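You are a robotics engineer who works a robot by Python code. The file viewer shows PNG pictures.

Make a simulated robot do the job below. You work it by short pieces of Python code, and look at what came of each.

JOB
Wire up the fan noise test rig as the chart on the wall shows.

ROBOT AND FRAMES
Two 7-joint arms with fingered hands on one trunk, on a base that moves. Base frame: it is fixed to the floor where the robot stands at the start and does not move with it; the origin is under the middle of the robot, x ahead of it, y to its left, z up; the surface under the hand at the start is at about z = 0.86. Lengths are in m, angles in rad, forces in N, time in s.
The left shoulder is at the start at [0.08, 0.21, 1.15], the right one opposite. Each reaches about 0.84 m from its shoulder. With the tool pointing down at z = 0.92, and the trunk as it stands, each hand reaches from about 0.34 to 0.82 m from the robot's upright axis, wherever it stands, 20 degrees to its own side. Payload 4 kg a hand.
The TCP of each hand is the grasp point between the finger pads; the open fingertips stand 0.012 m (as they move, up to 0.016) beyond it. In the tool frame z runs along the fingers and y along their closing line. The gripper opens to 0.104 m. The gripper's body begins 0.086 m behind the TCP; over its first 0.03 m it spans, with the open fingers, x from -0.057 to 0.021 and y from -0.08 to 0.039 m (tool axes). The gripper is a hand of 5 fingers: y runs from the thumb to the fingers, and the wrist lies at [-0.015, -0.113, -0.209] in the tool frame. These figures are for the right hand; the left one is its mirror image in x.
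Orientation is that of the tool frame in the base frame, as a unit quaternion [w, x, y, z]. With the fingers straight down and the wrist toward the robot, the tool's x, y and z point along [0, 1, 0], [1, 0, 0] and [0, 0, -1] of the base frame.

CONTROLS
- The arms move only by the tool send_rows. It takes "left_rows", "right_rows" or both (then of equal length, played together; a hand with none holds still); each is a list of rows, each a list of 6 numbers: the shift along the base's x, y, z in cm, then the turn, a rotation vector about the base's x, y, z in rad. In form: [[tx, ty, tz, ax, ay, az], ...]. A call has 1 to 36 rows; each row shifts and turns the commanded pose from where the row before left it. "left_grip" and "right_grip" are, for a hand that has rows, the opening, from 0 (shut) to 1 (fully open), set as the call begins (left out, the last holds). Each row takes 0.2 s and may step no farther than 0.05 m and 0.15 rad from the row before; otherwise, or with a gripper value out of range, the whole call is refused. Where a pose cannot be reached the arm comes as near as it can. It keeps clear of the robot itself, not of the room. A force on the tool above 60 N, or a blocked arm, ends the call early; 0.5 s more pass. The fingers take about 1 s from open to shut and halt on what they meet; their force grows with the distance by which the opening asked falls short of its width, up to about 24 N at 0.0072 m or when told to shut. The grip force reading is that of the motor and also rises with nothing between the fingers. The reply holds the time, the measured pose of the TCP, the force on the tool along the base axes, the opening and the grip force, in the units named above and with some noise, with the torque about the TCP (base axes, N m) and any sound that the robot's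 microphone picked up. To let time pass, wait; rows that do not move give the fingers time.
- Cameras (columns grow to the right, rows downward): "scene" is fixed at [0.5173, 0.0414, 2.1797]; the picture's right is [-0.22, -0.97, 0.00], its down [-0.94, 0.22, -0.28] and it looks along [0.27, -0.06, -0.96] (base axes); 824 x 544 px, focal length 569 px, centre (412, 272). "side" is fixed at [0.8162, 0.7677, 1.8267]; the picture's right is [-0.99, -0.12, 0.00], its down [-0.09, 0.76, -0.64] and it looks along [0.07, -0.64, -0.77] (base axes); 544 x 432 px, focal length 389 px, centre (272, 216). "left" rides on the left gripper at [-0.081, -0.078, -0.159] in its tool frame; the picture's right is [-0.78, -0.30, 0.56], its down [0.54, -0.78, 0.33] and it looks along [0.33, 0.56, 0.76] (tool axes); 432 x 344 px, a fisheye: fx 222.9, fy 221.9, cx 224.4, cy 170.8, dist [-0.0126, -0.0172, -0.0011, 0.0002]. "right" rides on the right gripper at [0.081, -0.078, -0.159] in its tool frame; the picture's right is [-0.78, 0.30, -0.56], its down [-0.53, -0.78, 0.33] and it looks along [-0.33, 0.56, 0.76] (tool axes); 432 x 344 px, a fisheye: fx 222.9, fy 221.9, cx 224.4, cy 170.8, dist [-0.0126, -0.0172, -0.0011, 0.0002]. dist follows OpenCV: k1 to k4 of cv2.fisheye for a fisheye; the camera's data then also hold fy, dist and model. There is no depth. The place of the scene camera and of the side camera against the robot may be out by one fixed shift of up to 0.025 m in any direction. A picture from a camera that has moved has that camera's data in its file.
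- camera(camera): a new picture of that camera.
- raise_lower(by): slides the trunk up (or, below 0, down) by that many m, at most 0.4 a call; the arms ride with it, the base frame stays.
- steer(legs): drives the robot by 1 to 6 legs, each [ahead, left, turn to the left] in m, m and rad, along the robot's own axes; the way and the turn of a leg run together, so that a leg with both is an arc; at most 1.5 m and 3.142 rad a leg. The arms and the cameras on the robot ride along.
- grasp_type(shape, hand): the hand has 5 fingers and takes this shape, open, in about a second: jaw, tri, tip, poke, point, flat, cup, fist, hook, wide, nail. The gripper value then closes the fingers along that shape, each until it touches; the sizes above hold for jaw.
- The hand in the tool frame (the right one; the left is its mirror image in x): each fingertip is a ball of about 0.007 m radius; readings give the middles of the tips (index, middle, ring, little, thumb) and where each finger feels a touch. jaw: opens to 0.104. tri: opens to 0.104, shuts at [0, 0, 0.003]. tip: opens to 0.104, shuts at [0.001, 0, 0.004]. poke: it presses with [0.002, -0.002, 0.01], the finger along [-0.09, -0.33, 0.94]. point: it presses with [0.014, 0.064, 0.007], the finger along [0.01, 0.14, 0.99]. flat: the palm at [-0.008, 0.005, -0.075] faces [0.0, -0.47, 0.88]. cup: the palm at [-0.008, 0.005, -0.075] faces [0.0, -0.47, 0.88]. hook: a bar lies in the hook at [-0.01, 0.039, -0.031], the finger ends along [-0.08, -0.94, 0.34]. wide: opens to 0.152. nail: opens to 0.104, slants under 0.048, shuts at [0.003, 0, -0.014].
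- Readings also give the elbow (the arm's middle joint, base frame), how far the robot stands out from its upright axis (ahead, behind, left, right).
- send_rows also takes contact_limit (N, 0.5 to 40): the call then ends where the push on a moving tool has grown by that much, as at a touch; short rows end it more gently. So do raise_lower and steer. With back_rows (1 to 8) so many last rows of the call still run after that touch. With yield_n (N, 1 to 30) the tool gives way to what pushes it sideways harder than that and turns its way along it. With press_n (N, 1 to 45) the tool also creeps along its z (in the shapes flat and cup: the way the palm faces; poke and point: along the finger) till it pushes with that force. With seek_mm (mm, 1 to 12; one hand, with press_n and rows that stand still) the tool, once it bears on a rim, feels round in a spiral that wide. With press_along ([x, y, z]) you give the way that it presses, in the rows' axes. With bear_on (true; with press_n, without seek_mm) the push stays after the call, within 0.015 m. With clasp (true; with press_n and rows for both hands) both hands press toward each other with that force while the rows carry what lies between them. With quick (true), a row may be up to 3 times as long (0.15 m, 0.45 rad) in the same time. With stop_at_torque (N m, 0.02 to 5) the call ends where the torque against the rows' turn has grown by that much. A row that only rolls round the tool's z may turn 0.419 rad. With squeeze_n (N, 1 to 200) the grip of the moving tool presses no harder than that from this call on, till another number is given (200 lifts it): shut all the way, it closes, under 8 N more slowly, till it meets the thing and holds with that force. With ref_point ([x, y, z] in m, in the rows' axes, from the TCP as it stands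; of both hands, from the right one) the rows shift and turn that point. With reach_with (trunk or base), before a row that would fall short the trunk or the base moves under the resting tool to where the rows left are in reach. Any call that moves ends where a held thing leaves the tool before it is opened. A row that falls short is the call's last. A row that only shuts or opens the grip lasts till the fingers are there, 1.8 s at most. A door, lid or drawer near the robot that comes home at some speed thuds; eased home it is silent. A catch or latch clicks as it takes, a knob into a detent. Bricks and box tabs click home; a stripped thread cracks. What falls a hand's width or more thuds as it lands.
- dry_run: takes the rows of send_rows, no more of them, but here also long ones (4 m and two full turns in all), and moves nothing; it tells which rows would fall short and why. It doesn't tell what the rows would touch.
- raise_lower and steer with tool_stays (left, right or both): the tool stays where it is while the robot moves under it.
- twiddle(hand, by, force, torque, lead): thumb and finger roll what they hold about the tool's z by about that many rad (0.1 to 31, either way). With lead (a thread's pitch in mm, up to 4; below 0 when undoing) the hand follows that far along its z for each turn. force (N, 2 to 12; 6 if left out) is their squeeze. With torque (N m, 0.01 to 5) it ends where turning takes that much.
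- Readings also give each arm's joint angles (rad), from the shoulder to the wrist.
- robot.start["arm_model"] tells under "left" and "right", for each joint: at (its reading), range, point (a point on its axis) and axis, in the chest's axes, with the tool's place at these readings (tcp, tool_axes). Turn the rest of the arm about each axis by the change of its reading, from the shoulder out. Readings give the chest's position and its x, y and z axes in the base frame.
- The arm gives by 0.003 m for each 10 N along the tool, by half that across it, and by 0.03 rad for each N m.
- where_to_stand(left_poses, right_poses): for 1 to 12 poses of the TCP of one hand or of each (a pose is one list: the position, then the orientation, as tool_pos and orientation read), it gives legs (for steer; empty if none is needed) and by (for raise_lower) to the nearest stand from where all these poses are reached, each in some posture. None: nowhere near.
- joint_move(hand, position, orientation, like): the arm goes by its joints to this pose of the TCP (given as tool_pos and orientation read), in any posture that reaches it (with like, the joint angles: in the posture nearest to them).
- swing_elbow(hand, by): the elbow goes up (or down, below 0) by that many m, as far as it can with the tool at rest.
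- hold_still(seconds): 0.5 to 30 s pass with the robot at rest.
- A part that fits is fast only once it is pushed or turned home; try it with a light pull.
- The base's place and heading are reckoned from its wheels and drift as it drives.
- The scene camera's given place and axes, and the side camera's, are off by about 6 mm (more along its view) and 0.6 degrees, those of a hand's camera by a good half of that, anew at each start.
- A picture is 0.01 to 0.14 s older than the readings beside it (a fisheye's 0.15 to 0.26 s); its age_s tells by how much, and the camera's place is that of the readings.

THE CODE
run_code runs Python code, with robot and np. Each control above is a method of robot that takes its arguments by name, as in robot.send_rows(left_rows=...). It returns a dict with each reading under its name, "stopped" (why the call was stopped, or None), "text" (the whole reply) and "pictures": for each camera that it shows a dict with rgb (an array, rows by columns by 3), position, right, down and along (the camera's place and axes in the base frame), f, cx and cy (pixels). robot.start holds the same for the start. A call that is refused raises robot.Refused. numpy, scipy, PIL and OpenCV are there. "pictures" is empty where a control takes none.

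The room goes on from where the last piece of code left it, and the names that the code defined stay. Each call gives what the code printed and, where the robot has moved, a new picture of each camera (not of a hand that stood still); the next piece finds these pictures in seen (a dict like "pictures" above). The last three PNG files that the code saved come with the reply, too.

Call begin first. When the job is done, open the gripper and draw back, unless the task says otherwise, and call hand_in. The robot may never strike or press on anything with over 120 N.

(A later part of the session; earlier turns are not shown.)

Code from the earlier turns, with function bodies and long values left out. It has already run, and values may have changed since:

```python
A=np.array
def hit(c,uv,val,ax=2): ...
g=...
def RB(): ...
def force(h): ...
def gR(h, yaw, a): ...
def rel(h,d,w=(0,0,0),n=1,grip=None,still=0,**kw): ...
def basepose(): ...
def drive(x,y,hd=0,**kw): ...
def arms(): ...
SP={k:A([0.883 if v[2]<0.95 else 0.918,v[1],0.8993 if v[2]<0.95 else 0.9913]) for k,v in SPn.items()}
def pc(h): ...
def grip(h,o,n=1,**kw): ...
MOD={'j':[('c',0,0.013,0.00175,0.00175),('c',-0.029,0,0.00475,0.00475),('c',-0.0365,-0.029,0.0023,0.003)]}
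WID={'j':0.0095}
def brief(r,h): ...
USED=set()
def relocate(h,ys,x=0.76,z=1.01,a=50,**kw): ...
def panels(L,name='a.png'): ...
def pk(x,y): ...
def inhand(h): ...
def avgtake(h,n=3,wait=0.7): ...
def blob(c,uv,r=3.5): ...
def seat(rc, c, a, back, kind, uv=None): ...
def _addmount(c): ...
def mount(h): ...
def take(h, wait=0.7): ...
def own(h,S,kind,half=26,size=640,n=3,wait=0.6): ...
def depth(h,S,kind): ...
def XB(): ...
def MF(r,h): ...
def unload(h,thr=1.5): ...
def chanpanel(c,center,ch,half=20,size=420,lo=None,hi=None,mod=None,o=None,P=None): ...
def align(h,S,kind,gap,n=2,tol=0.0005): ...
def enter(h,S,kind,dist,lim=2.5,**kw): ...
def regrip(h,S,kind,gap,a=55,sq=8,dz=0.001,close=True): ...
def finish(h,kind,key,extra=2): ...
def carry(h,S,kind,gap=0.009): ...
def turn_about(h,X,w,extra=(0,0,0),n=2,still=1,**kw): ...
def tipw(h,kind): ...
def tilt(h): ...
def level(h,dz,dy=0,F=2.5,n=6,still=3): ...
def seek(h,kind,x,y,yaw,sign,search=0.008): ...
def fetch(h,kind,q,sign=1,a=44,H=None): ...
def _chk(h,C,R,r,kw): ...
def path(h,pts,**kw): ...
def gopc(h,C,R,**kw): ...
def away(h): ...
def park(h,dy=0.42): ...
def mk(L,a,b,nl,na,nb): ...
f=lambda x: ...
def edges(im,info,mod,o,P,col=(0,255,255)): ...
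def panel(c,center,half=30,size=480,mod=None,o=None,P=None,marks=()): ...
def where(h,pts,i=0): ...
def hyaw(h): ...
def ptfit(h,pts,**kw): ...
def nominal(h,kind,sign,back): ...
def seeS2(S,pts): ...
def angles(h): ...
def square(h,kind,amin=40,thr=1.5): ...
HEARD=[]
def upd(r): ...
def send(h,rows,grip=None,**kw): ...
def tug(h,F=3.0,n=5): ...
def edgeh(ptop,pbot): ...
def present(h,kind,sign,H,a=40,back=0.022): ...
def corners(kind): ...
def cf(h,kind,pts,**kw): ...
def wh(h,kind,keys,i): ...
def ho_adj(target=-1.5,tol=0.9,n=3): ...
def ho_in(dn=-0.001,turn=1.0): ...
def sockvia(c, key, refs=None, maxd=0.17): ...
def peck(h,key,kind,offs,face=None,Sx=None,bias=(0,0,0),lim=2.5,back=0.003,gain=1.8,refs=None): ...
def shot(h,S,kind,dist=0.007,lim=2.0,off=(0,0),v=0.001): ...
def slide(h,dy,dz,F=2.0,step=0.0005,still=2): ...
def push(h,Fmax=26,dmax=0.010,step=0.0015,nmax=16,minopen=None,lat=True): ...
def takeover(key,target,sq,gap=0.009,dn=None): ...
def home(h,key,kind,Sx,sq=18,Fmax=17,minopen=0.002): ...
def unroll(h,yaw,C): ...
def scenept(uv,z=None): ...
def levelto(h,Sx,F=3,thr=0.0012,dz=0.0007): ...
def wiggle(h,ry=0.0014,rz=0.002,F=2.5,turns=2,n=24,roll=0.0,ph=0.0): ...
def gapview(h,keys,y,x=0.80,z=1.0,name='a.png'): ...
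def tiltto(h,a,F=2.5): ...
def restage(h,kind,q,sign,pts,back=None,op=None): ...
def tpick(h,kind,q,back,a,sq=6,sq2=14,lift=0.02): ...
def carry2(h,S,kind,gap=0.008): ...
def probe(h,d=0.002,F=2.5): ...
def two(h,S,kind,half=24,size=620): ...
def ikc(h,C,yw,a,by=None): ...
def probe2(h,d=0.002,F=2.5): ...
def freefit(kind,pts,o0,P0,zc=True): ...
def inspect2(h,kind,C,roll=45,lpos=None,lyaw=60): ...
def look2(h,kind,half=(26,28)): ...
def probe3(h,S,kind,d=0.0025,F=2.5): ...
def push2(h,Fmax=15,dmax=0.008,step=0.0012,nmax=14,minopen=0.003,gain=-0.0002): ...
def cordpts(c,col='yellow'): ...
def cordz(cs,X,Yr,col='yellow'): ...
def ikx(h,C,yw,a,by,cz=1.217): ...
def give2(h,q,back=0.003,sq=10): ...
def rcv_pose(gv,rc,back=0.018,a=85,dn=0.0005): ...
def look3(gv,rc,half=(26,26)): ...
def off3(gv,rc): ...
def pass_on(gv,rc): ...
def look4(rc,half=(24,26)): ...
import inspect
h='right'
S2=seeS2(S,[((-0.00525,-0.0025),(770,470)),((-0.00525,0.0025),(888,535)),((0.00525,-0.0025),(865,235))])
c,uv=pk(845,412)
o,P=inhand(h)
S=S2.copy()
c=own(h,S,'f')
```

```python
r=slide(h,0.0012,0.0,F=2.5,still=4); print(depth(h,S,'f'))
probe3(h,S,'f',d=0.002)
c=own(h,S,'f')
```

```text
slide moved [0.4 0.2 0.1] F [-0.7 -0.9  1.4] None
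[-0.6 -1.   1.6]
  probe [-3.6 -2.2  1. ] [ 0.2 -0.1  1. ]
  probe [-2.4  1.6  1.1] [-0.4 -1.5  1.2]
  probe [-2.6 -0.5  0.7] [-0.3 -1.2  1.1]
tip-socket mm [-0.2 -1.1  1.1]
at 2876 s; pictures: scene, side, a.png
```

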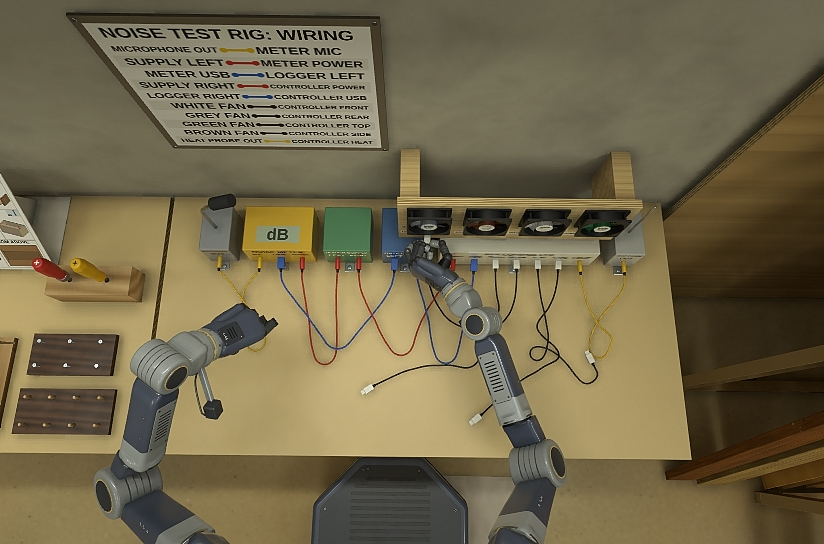

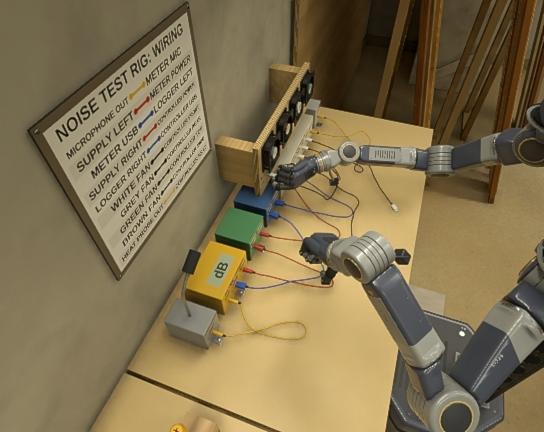

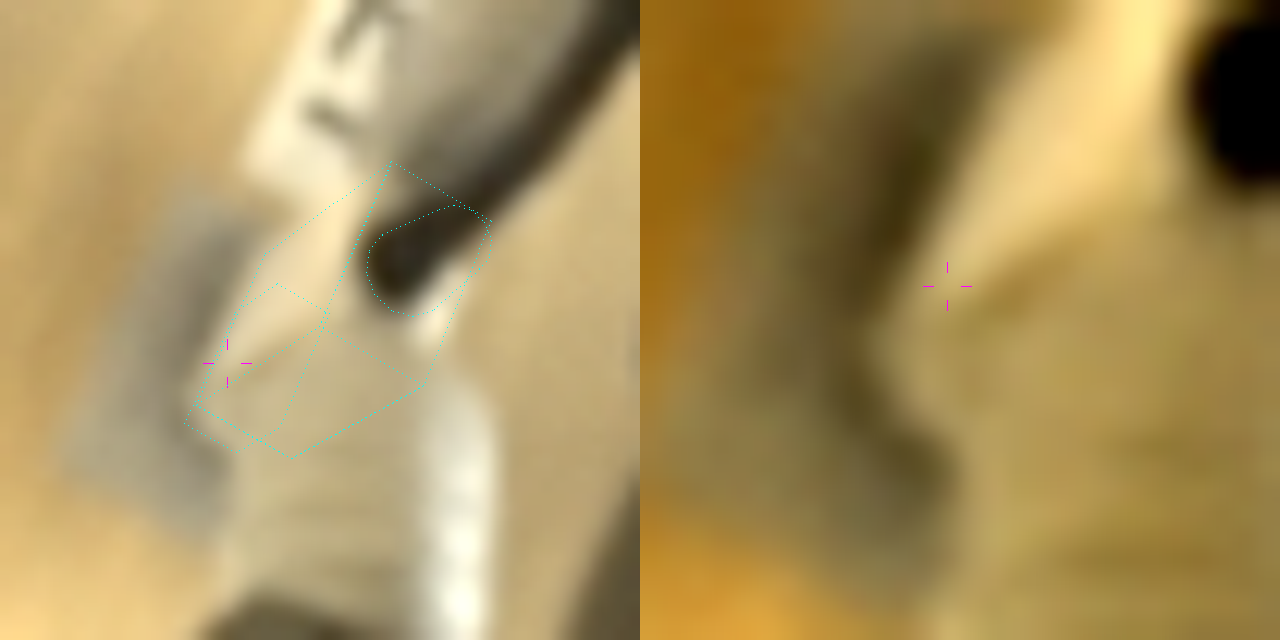

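```python
grip(h,0,3,squeeze_n=18)
ok=push2(h,Fmax=14,dmax=0.009); print(ok,HEARD[-2:],depth(h,S,'f'))
c=own(h,S,'f')
```

```text
>> heard: snap
push mm:N 0.2:5(-0.4,0.3) 0.2:6(-0.0,1.0) 2.6:8(-0.8,1.4) 2.2:8(-0.3,1.7) 4.7:8(-1.3,1.0) 4.9:7(-0.2,0.9) 5.1:9(-0.9,1.2) 7.9:9(-0.3,1.7) | lat [ 0.9 -0.9] open 0.0120 
True [(2711.0, 'heard: snap'), (2883.6, 'heard: snap')] [ 7.7 -0.1  0. ]
tip-socket mm [ 7.7 -0.1  0. ]
at 2884 s; pictures: scene, right, side, a.png
```

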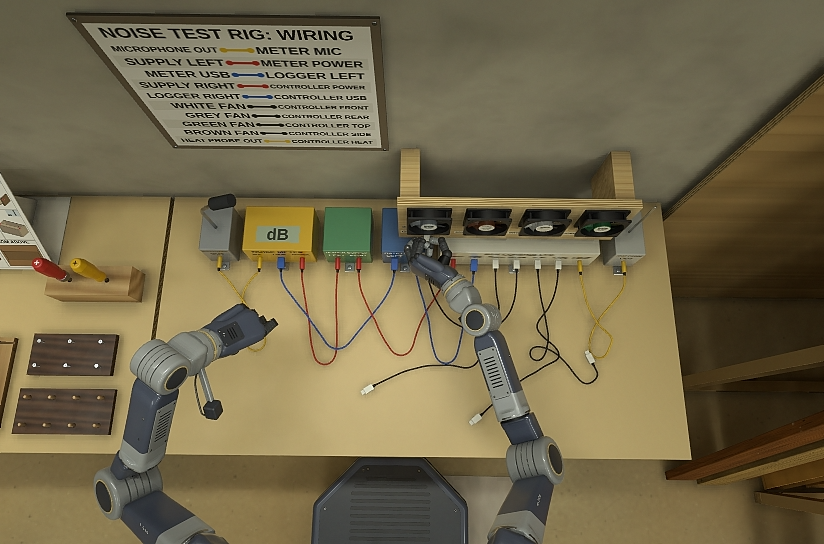

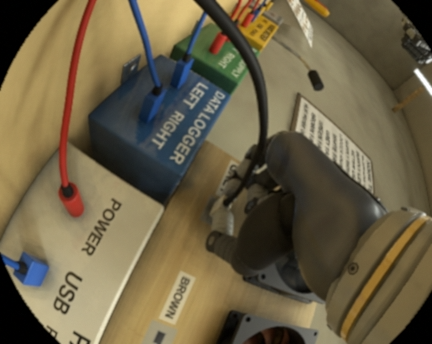

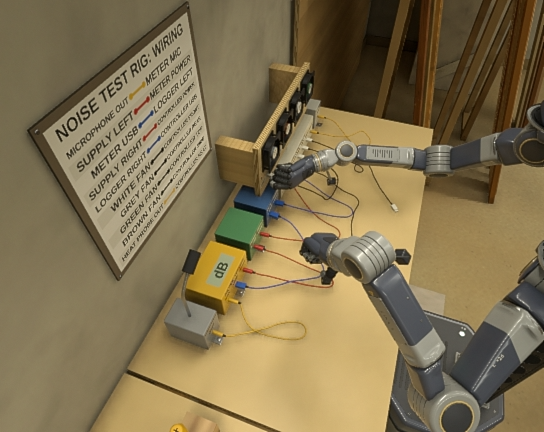

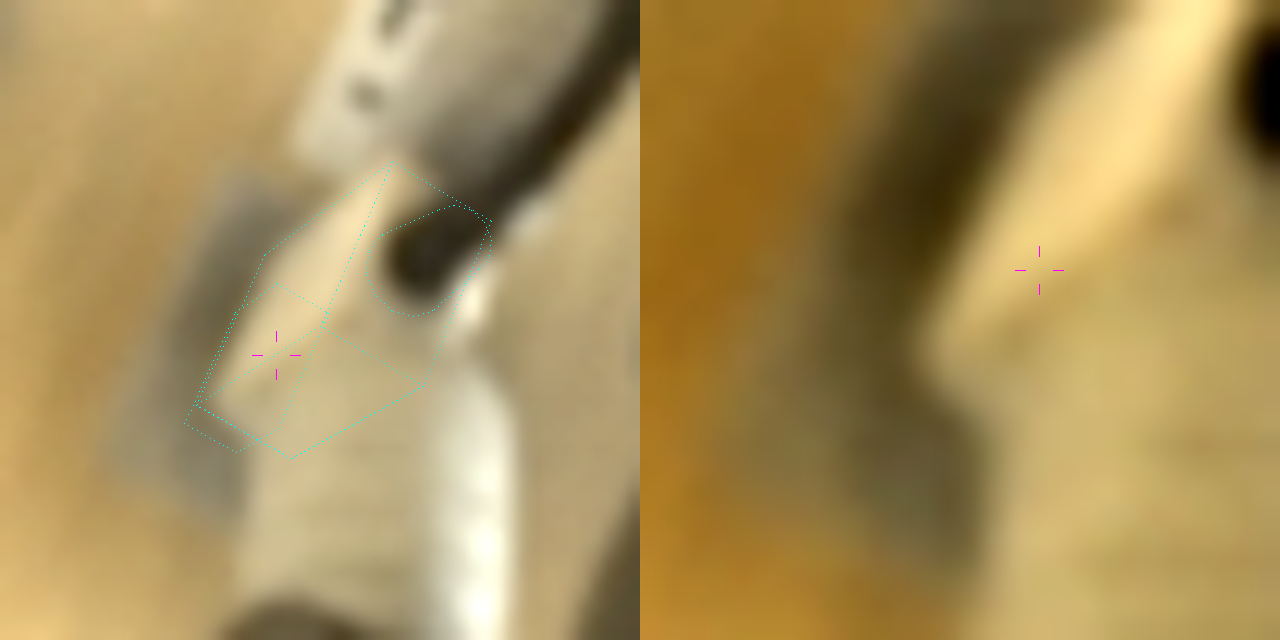

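```python
def finishfan(h,key):
    r=rel(h,[0.001,0,0],still=3); print('extra',MF(r,h).round(1),depth(h,SP[key],'f'))
    unload(h)
    grip(h,(WID['f']+0.013)/0.104,5); print('open',g.st[h+'_opening'],force(h).round(1))
    r=rel(h,[-0.025,0,0.002],n=10,still=1,contact_limit=3); print(r['stopped'],force(h).round(1))
    r=rel(h,[-0.03,0,0.02],n=8,still=1,contact_limit=3); print(r['stopped'],force(h).round(1))
    USED.add(key)
finishfan(h,'GREY')
print(pc(h))
```

```text
extra [-8.2  0.2  1.3] [ 8.4  2.4 -0.9]
open 0.0266 [-0.5  0.5 -0.3]
None [ 0.  -0.1  0.5]
None [ 0.1 -0.2  0.4]
[0.8439 0.1096 1.014 ]
at 2894 s; pictures: scene, right, side
```

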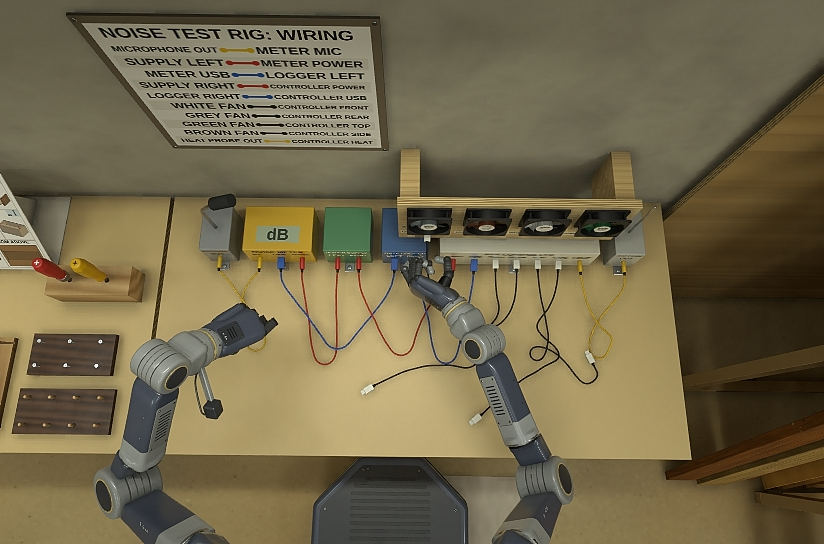

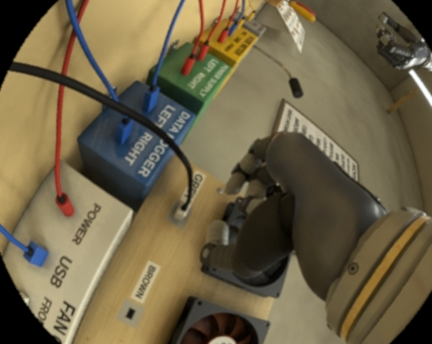

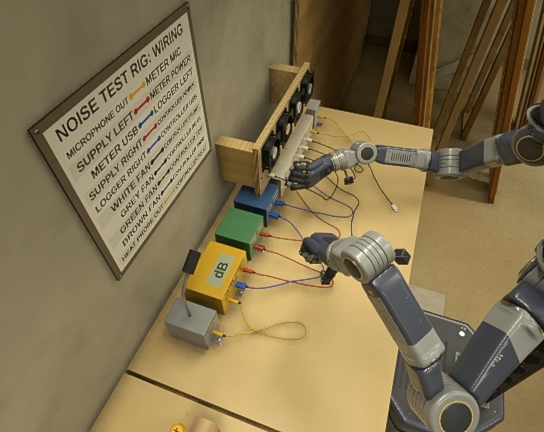

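```python
r=rel(h,[-0.05,0,0.05],n=5,still=1,contact_limit=4); print(r['stopped'])
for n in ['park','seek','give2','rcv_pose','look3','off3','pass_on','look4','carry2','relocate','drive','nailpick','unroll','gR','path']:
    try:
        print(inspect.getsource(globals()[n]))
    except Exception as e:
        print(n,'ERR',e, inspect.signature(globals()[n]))
arms()
```

```text
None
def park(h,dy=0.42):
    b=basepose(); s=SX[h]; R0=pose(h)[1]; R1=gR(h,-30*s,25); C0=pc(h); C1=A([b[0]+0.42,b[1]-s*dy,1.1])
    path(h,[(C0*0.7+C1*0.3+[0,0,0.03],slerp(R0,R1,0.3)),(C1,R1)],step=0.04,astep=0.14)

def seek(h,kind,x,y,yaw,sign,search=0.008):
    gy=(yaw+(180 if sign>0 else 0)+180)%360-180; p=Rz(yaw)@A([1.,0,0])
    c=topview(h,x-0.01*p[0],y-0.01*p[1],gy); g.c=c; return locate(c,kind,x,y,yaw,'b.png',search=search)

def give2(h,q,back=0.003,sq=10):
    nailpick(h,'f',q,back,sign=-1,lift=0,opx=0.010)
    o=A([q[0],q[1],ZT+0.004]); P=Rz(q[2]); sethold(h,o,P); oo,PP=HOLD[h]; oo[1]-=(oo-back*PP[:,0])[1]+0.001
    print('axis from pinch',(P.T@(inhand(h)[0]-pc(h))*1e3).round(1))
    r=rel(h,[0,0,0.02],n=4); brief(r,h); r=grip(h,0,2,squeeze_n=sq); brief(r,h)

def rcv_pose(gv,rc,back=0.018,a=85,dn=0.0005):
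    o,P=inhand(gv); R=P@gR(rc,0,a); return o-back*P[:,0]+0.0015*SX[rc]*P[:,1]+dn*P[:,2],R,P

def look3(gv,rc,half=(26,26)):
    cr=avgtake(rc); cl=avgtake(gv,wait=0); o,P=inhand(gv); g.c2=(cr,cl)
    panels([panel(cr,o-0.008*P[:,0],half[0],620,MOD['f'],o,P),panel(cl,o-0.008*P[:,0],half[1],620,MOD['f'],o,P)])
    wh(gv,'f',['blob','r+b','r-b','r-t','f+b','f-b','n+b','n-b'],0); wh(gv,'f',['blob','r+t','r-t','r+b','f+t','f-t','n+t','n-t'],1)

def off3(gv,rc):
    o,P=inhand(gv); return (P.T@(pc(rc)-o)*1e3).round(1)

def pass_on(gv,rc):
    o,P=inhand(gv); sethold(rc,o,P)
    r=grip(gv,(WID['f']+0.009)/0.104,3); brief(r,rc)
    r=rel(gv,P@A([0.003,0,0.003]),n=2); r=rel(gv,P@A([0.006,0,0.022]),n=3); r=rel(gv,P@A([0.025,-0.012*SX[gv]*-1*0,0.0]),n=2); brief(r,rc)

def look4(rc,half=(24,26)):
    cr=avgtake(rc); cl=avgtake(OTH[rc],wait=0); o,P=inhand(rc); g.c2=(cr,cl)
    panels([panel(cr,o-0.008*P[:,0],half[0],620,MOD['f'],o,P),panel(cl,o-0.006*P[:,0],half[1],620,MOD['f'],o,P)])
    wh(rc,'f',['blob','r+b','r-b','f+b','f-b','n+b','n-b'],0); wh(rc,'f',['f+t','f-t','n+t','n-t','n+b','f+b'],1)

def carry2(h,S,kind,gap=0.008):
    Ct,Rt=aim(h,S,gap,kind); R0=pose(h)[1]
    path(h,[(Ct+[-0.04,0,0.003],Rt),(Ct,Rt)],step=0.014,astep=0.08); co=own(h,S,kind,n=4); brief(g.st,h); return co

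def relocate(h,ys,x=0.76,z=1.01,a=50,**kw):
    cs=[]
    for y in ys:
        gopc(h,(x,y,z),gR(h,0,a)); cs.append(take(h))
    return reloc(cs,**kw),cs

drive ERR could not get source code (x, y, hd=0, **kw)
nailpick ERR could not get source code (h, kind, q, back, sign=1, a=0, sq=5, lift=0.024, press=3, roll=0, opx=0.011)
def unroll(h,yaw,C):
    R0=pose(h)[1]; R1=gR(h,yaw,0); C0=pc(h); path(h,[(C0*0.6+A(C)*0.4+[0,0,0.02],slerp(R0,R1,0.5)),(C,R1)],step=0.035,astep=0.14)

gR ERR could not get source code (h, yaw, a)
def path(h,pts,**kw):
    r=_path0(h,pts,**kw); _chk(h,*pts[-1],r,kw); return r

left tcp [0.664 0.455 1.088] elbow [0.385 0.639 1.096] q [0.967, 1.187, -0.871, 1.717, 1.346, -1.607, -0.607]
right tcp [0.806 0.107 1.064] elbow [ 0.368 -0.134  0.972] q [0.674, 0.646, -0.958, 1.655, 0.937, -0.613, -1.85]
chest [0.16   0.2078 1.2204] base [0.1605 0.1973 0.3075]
at 2898 s; pictures: scene, right, side
```

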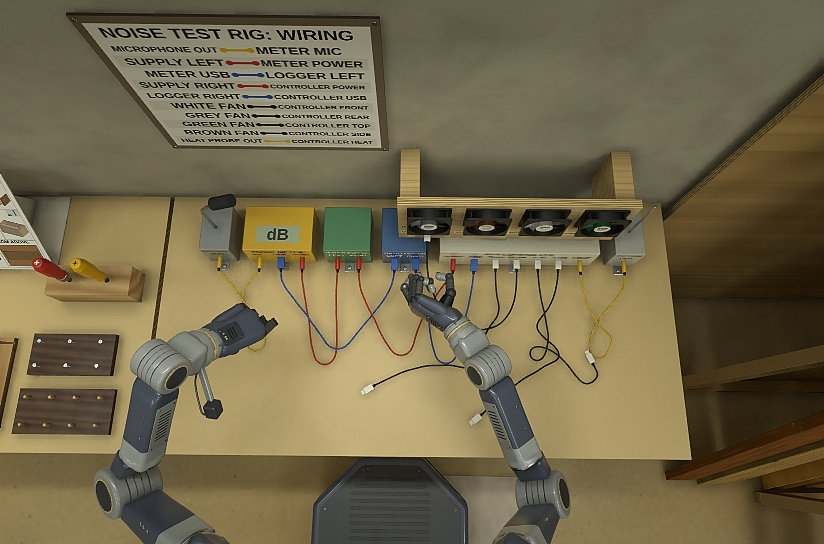

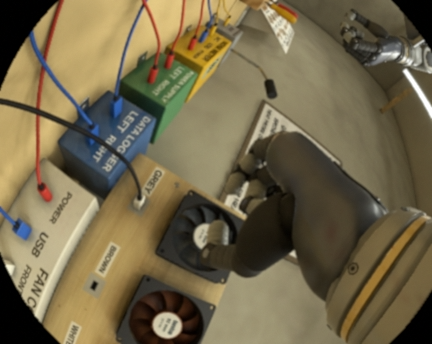

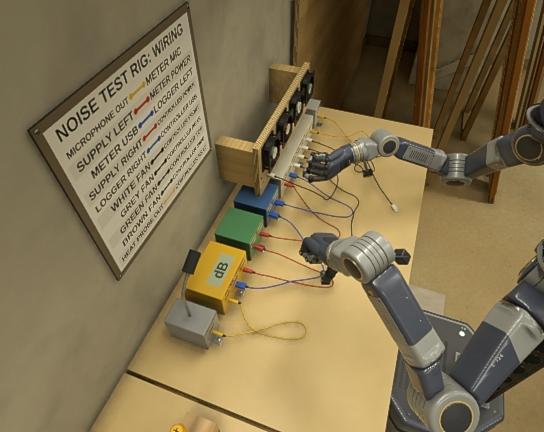

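```python
gopc('right',(0.68,0.197-0.22,1.11),gR('right',0,65))
drive(0.162,0.0,0)
print(basepose())
res,cs=relocate('right',(-0.06,-0.17),x=0.78,z=1.03,a=75); print(res)
gopc('right',(0.66,-0.29,1.11),gR('right',0,65)); arms()
```

```text
low elbow [ 0.3179 -0.1796  0.98  ]
base [ 0.1686  0.0018 -0.2655] None
[ 0.1686  0.0018 -0.2655]
low elbow [ 0.3629 -0.3131  0.9648]
low elbow [ 0.3309 -0.3453  0.967 ]
reloc n=5 shift mm [-2.   1.4  0.7] turn deg -0.22 rms px 0.25 ['BROWN', 'GREEN', 'WHITE']
[-0.002   0.0014  0.0007 -0.0038]
left tcp [0.665 0.254 1.089] elbow [0.393 0.442 1.098] q [0.956, 1.189, -0.876, 1.709, 1.34, -1.604, -0.606]
right tcp [ 0.674 -0.291  1.108] elbow [ 0.286 -0.407  0.994] q [1.302, 0.759, -0.815, 1.869, 1.508, -1.309, -1.878]
chest [0.158  0.0088 1.2217] base [ 0.1702 -0.0023  0.0654]
at 2908 s; pictures: scene, right, left, side
```

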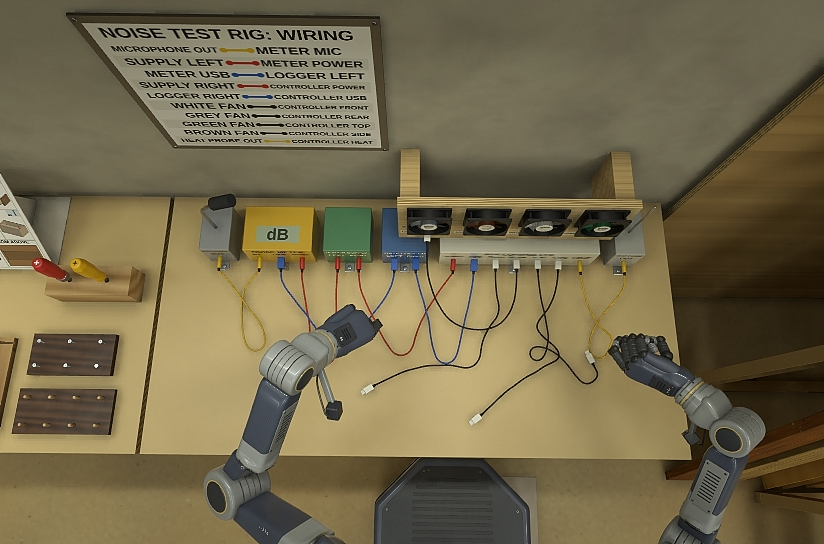

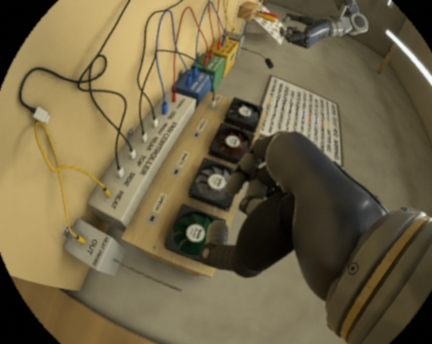

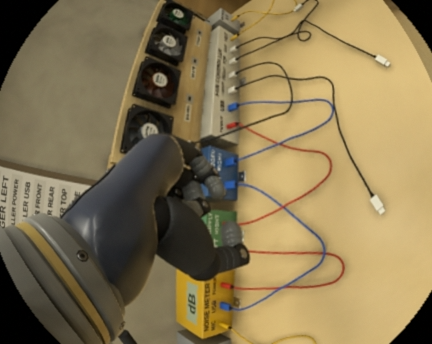

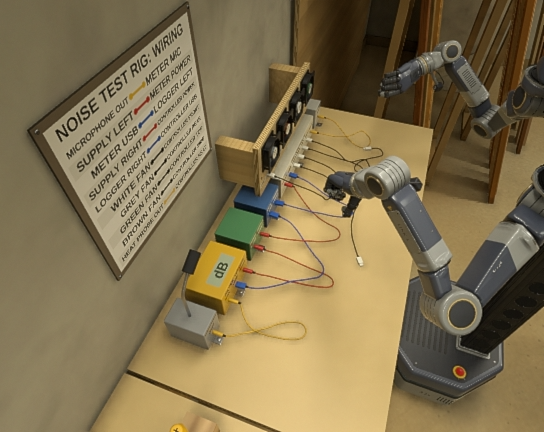

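```python
q=seek('left','f',0.573,0.248,118,-1,search=0.012); print(q); arms()
```

```text
low elbow [0.2302 0.2806 0.9319]
plug front [0.5736 0.244 ] yaw 121.5 cost 281
[  0.5736   0.244  121.4641]
left tcp [0.577 0.306 0.892] elbow [0.23  0.281 0.932] q [1.504, 0.248, -1.428, 2.094, -0.04, -1.548, 0.459]
right tcp [ 0.674 -0.291  1.108] elbow [ 0.286 -0.407  0.994] q [1.3, 0.761, -0.815, 1.868, 1.506, -1.307, -1.876]
chest [0.1573 0.0092 1.2211] base [ 0.1702 -0.0023  0.0654]
at 2912 s; pictures: scene, left, side, b.png
```

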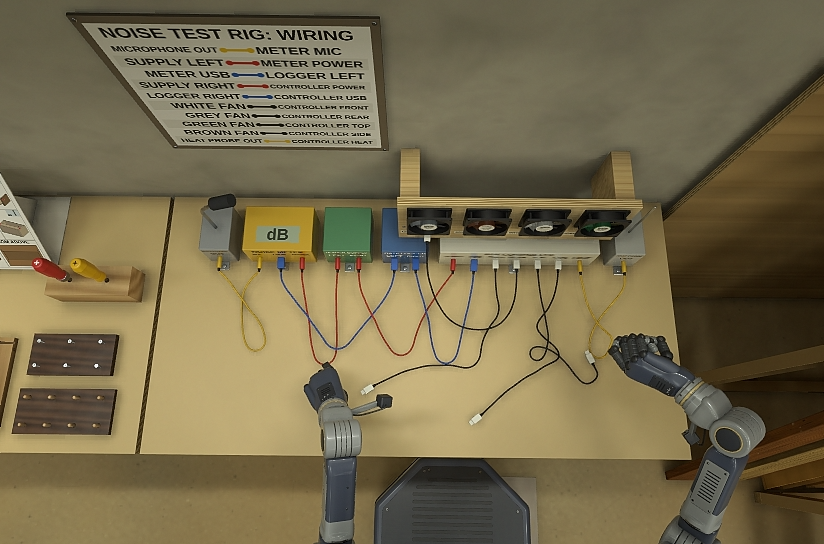

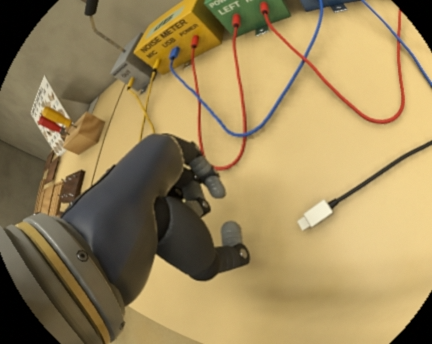

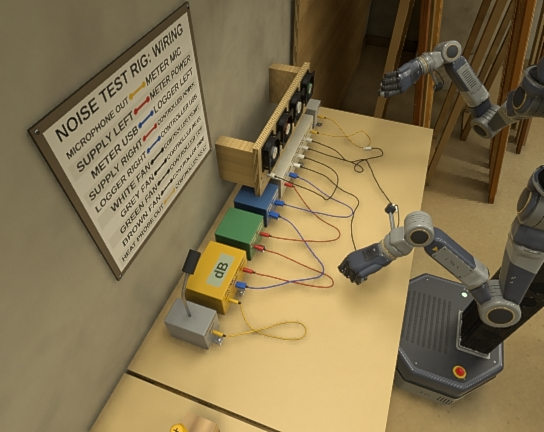

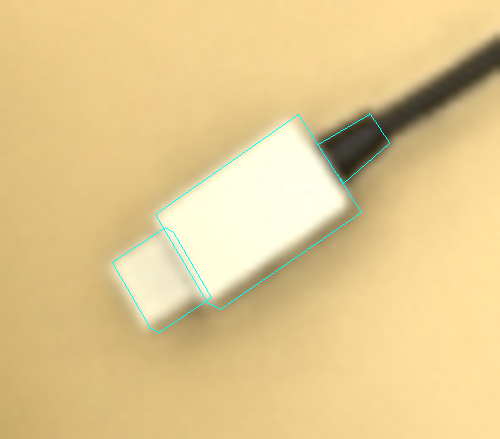

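```python
give2('left',q); arms()
c=avgtake('left'); o,P=inhand('left'); panels([panel(c,o-0.008*P[:,0],26,620,MOD['f'],o,P)])
```

```text
low elbow [0.2301 0.2765 0.9299]
low elbow [0.2298 0.2891 0.9314]
  tipz 0.8676 0.8691 open 0.0226 gf 0.1 F [0.8 0.  4.7] touch i[-5.9 14.3 -6.7] t[ -2.4 -19.1  -7.4]
  tipz 0.8682 0.8679 open 0.0102 gf 5.0 F [-1.4  0.1  3.6] touch i[-3.2  8.2 -9.7] t[ -2.3  -8.1 -13.2]
axis from pinch [ 2.3  1.  -3. ]
  tipz 0.8860 0.8859 open 0.0097 gf 4.7 F [ 0.9 -0.2 -0.6] touch i[ -3.5   5.6 -13.9] t[ -1.4  -9.1 -15. ]
  tipz 0.8849 0.8858 open 0.0085 gf 9.4 F [-0.4  0.6  0.2] touch i[ -1.9   6.  -11.6] t[ -2.5  -7.8 -12.1]
left tcp [0.573 0.245 0.871] elbow [0.237 0.309 0.939] q [1.433, 0.332, -1.714, 2.07, -0.171, -1.602, 0.867]
right tcp [ 0.674 -0.291  1.108] elbow [ 0.286 -0.405  0.992] q [1.3, 0.761, -0.815, 1.868, 1.506, -1.307, -1.876]
chest [0.1572 0.0082 1.2222] base [ 0.1702 -0.0023  0.0654]
at 2924 s; pictures: scene, left, side, a.png
```

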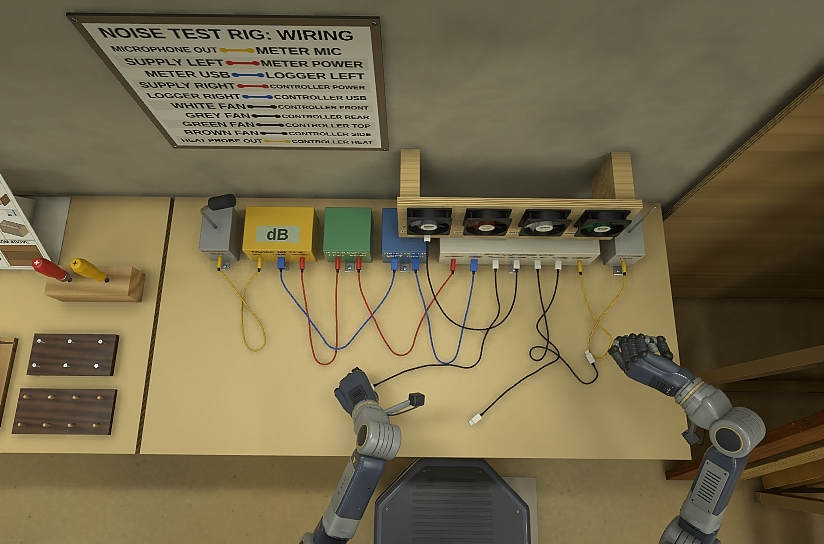

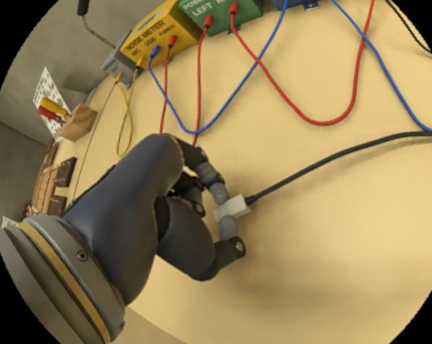

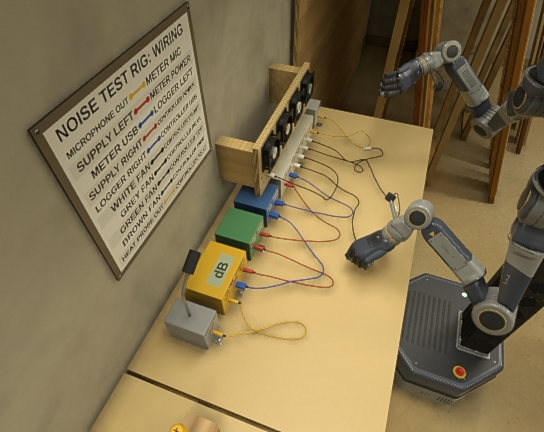

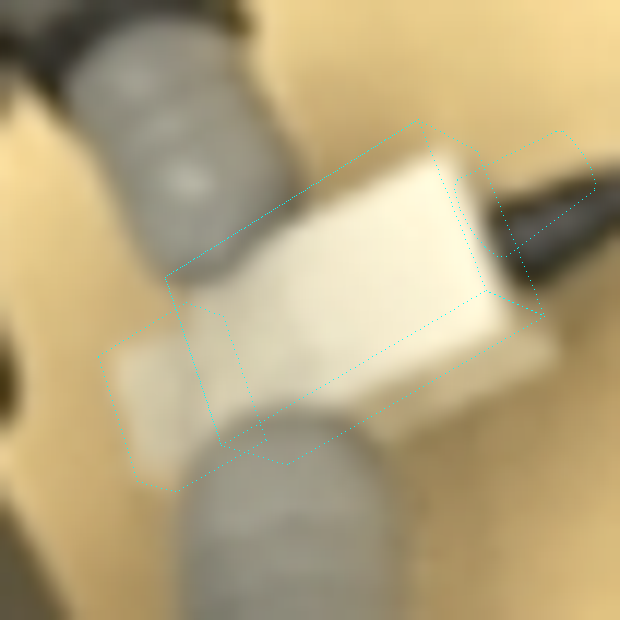

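```python
H=A([0.755,-0.06,1.02])
r=path('left',[((0.585,0.20,0.96),gR('left',105,0)),((0.64,0.09,1.015),gR('left',65,0)),((0.70,0.0,1.025),gR('left',35,0)),(H,gR('left',10,0))],step=0.015); brief(r,'left')
C,RR,P=rcv_pose('left','right')
gopc('right',C+P@A([-0.085,0,0.04]),RR); grip('right',(WID['f']+0.011)/0.104,3)
arms()
```

```text
tipz 1.0196 1.0211 open 0.0080 gf 9.9 F [-1.5  0.4 -0.7] touch i[-1.3  4.6 -9.9] t[ -2.2  -9.7 -12.3]
low elbow [ 0.2372 -0.2348  0.9206]
left tcp [ 0.759 -0.06   1.006] elbow [0.53  0.22  1.124] q [-0.017, 1.293, -0.867, 0.775, 1.304, -1.361, -0.791]
right tcp [ 0.67  -0.072  1.055] elbow [ 0.239 -0.238  0.925] q [1.171, 0.091, -1.157, 2.028, 1.173, -0.93, -2.402]
chest [0.1588 0.0088 1.2218] base [ 0.1702 -0.0023  0.0654]
at 2934 s; pictures: scene, right, left, side
```

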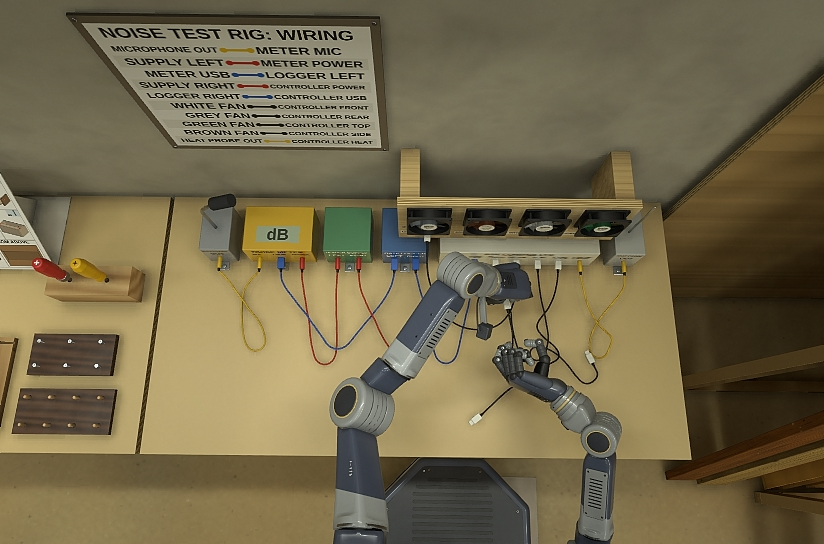

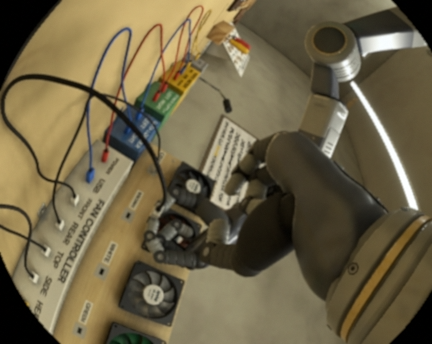

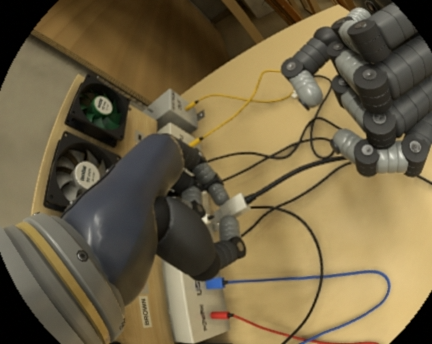

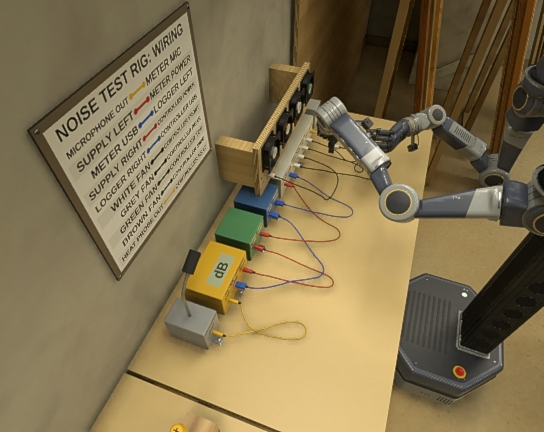

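```python
gopc('right',C+P@A([-0.04,0,0.02]),RR)
look3('left','right'); arms()
```

```text
low elbow [ 0.2774 -0.2964  0.9341]
0 {'blob': (373, 266), 'r+b': (354, 176), 'r-b': (289, 319), 'r-t': (379, 367), 'f+b': (270, 245), 'f-b': (209, 377), 'n+b': (253, 293), 'n-b': (208, 390)}
1 {'blob': (1120, 207), 'r+t': (1106, 290), 'r-t': (1038, 120), 'r+b': (1165, 316), 'f+t': (841, 445), 'f-t': (785, 277), 'n+t': (758, 482), 'n-t': (718, 356)}
left tcp [ 0.759 -0.06   1.006] elbow [0.53  0.22  1.124] q [-0.017, 1.293, -0.867, 0.777, 1.304, -1.361, -0.789]
right tcp [ 0.715 -0.065  1.041] elbow [ 0.277 -0.296  0.934] q [1.012, 0.328, -1.161, 1.841, 1.295, -0.707, -2.384]
chest [0.1589 0.0087 1.2215] base [ 0.1702 -0.0023  0.0654]
at 2936 s; pictures: scene, right, side, a.png
```

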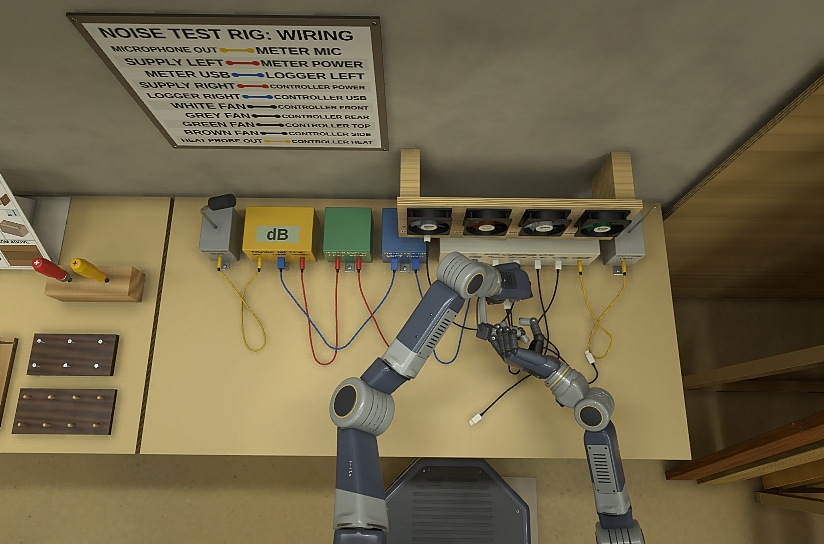

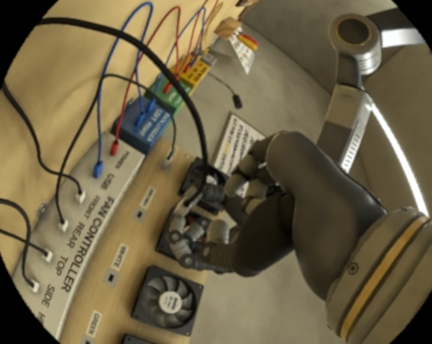

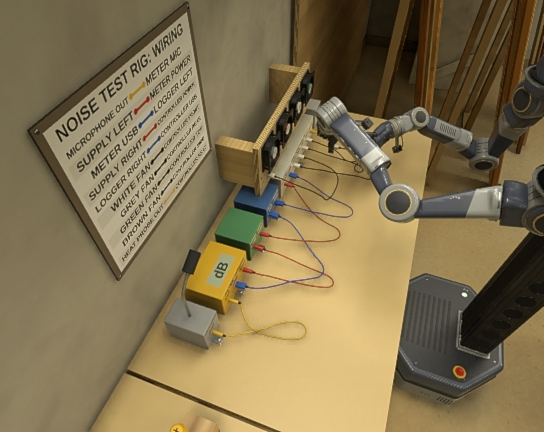

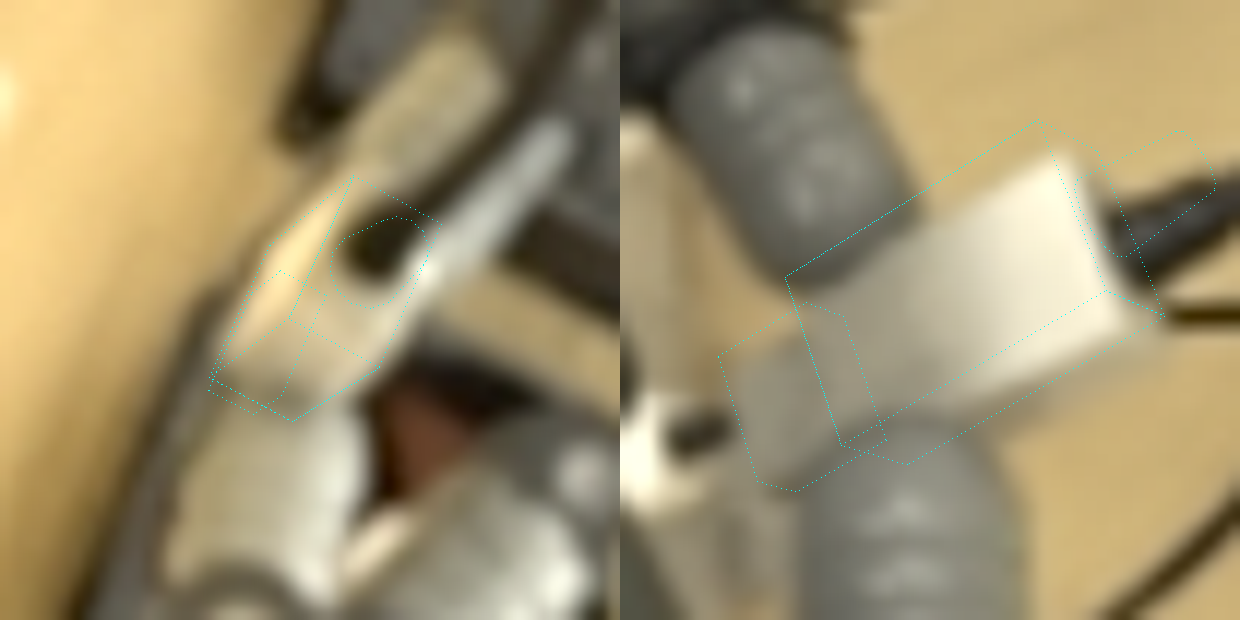

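```python
cf('left','f',[('blob',(372,250)),('r+b',(350,165)),('f-b',(222,352)),('r-t',(1062,148)),('r+t',(1125,328)),('r+b',(1178,355)),('blob',(1140,250)),('n-t',(735,365))],sp=(.003,.002,.002),sa=(8,6))
print(angles('left'))
C,RR,P=rcv_pose('left','right',back=0.0185,a=84)
gopc('right',C+P@A([-0.016,0,0.005]),RR); print(off3('left','right'))
look3('left','right'); arms()
```

```text
pt fit shift [ 0.   1.5 -0.4] pitch,yaw,roll [-1.3 -2.1 -0.1] res px [ 0.2 -1.2  0.3 -1.4 -0.8  0.7 -0.2  0.1 -0.2 -0.3 -0.  -0.4 -0.1 -0.9 -0.7  0.4]
[2.1 7.7 0.2]
low elbow [ 0.2889 -0.2996  0.9387]
[-31.9   1.5   5.7]
0 {'blob': (405, 263), 'r+b': (378, 164), 'r-b': (317, 323), 'r-t': (414, 374), 'f+b': (260, 238), 'f-b': (201, 384), 'n+b': (233, 289), 'n-b': (190, 396)}
1 {'blob': (1126, 216), 'r+t': (1110, 301), 'r-t': (1048, 125), 'r+b': (1166, 326), 'f+t': (837, 442), 'f-t': (786, 270), 'n+t': (750, 474), 'n-t': (714, 345)}
left tcp [ 0.76  -0.061  1.007] elbow [0.53  0.22  1.124] q [-0.017, 1.293, -0.867, 0.777, 1.304, -1.361, -0.789]
right tcp [ 0.74  -0.059  1.023] elbow [ 0.292 -0.3    0.938] q [0.916, 0.358, -1.147, 1.742, 1.304, -0.583, -2.419]
chest [0.1586 0.0093 1.2214] base [ 0.1702 -0.0023  0.0654]
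at 2937 s; pictures: scene, right, side, a.png
```

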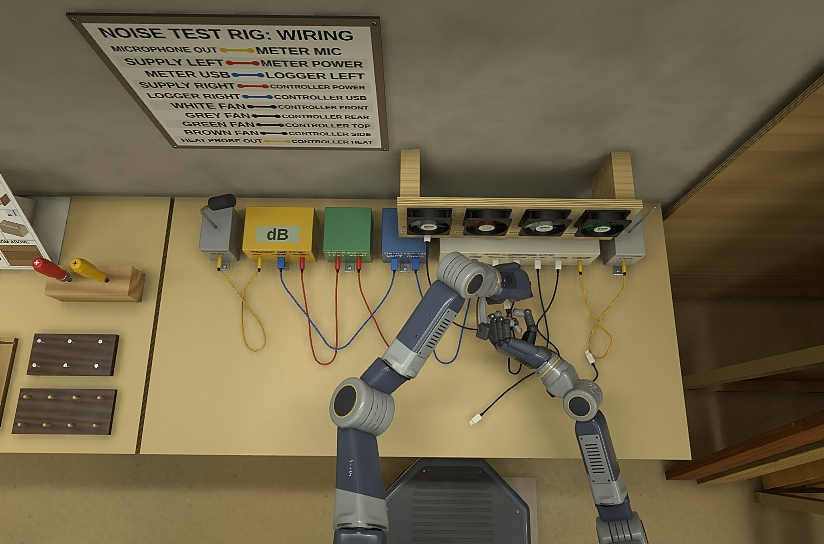

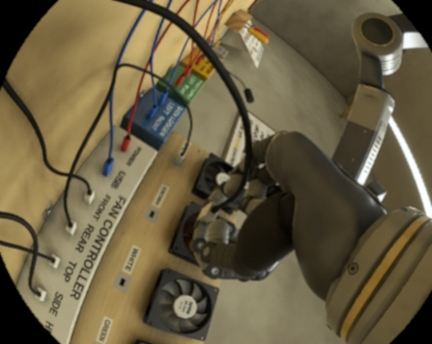

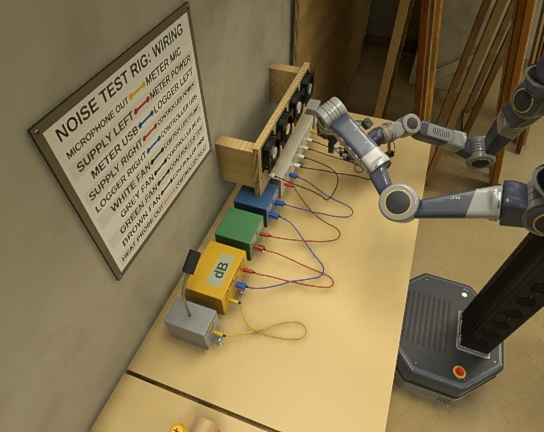

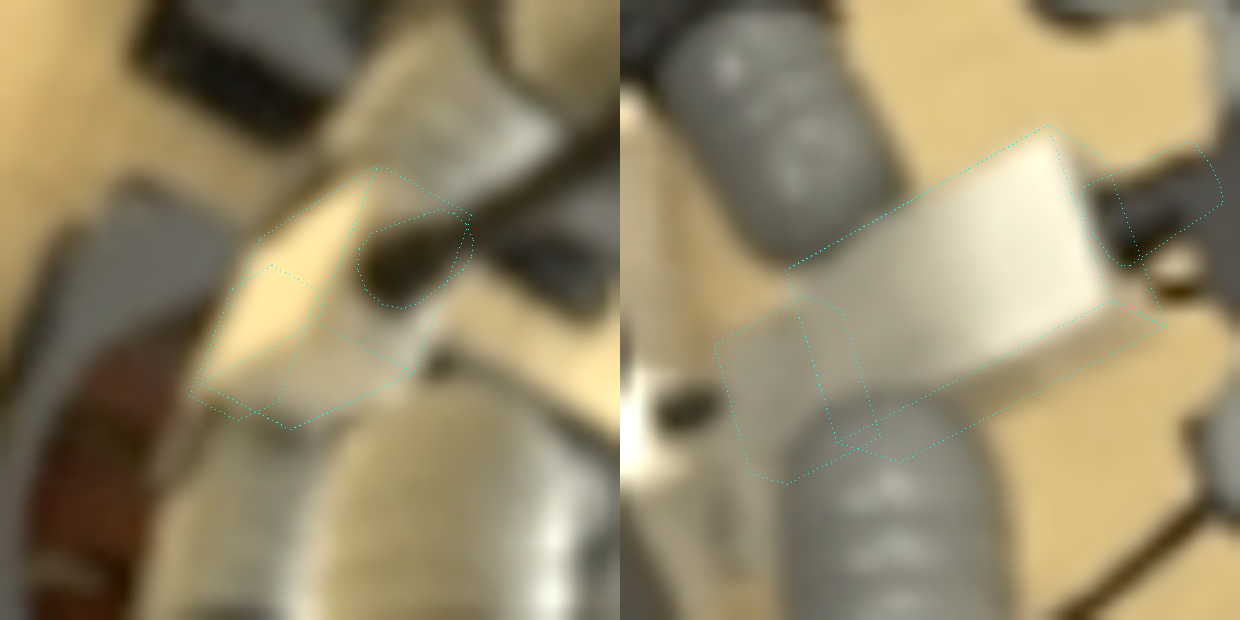

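```python
d=C+P@A([-0.002,0,0])-pc('right')
r=rel('right',d,n=10,still=1,contact_limit=2.5); print(r['stopped'],off3('left','right')); brief(r,'right'); brief(r,'left')
look3('left','right')
```

```text
None [-21.    3.1  -3.3]
  tipz 1.0144 1.0149 open 0.0234 gf 0.0 F [ 0.5  0.5 -0.3] touch -
  tipz 1.0209 1.0217 open 0.0084 gf 9.9 F [ 0.4 -0.3  0.2] touch i[ -1.2   5.1 -10.7] t[ -2.1  -9.  -14.2]
0 {'blob': (416, 262), 'r+b': (385, 158), 'r-b': (327, 326), 'r-t': (426, 377), 'f+b': (246, 235), 'f-b': (189, 388), 'n+b': (213, 287), 'n-b': (170, 399)}
1 {'blob': (1126, 216), 'r+t': (1110, 301), 'r-t': (1048, 125), 'r+b': (1166, 326), 'f+t': (837, 442), 'f-t': (786, 270), 'n+t': (750, 474), 'n-t': (714, 345)}
at 2941 s; pictures: scene, right, side, a.png
```

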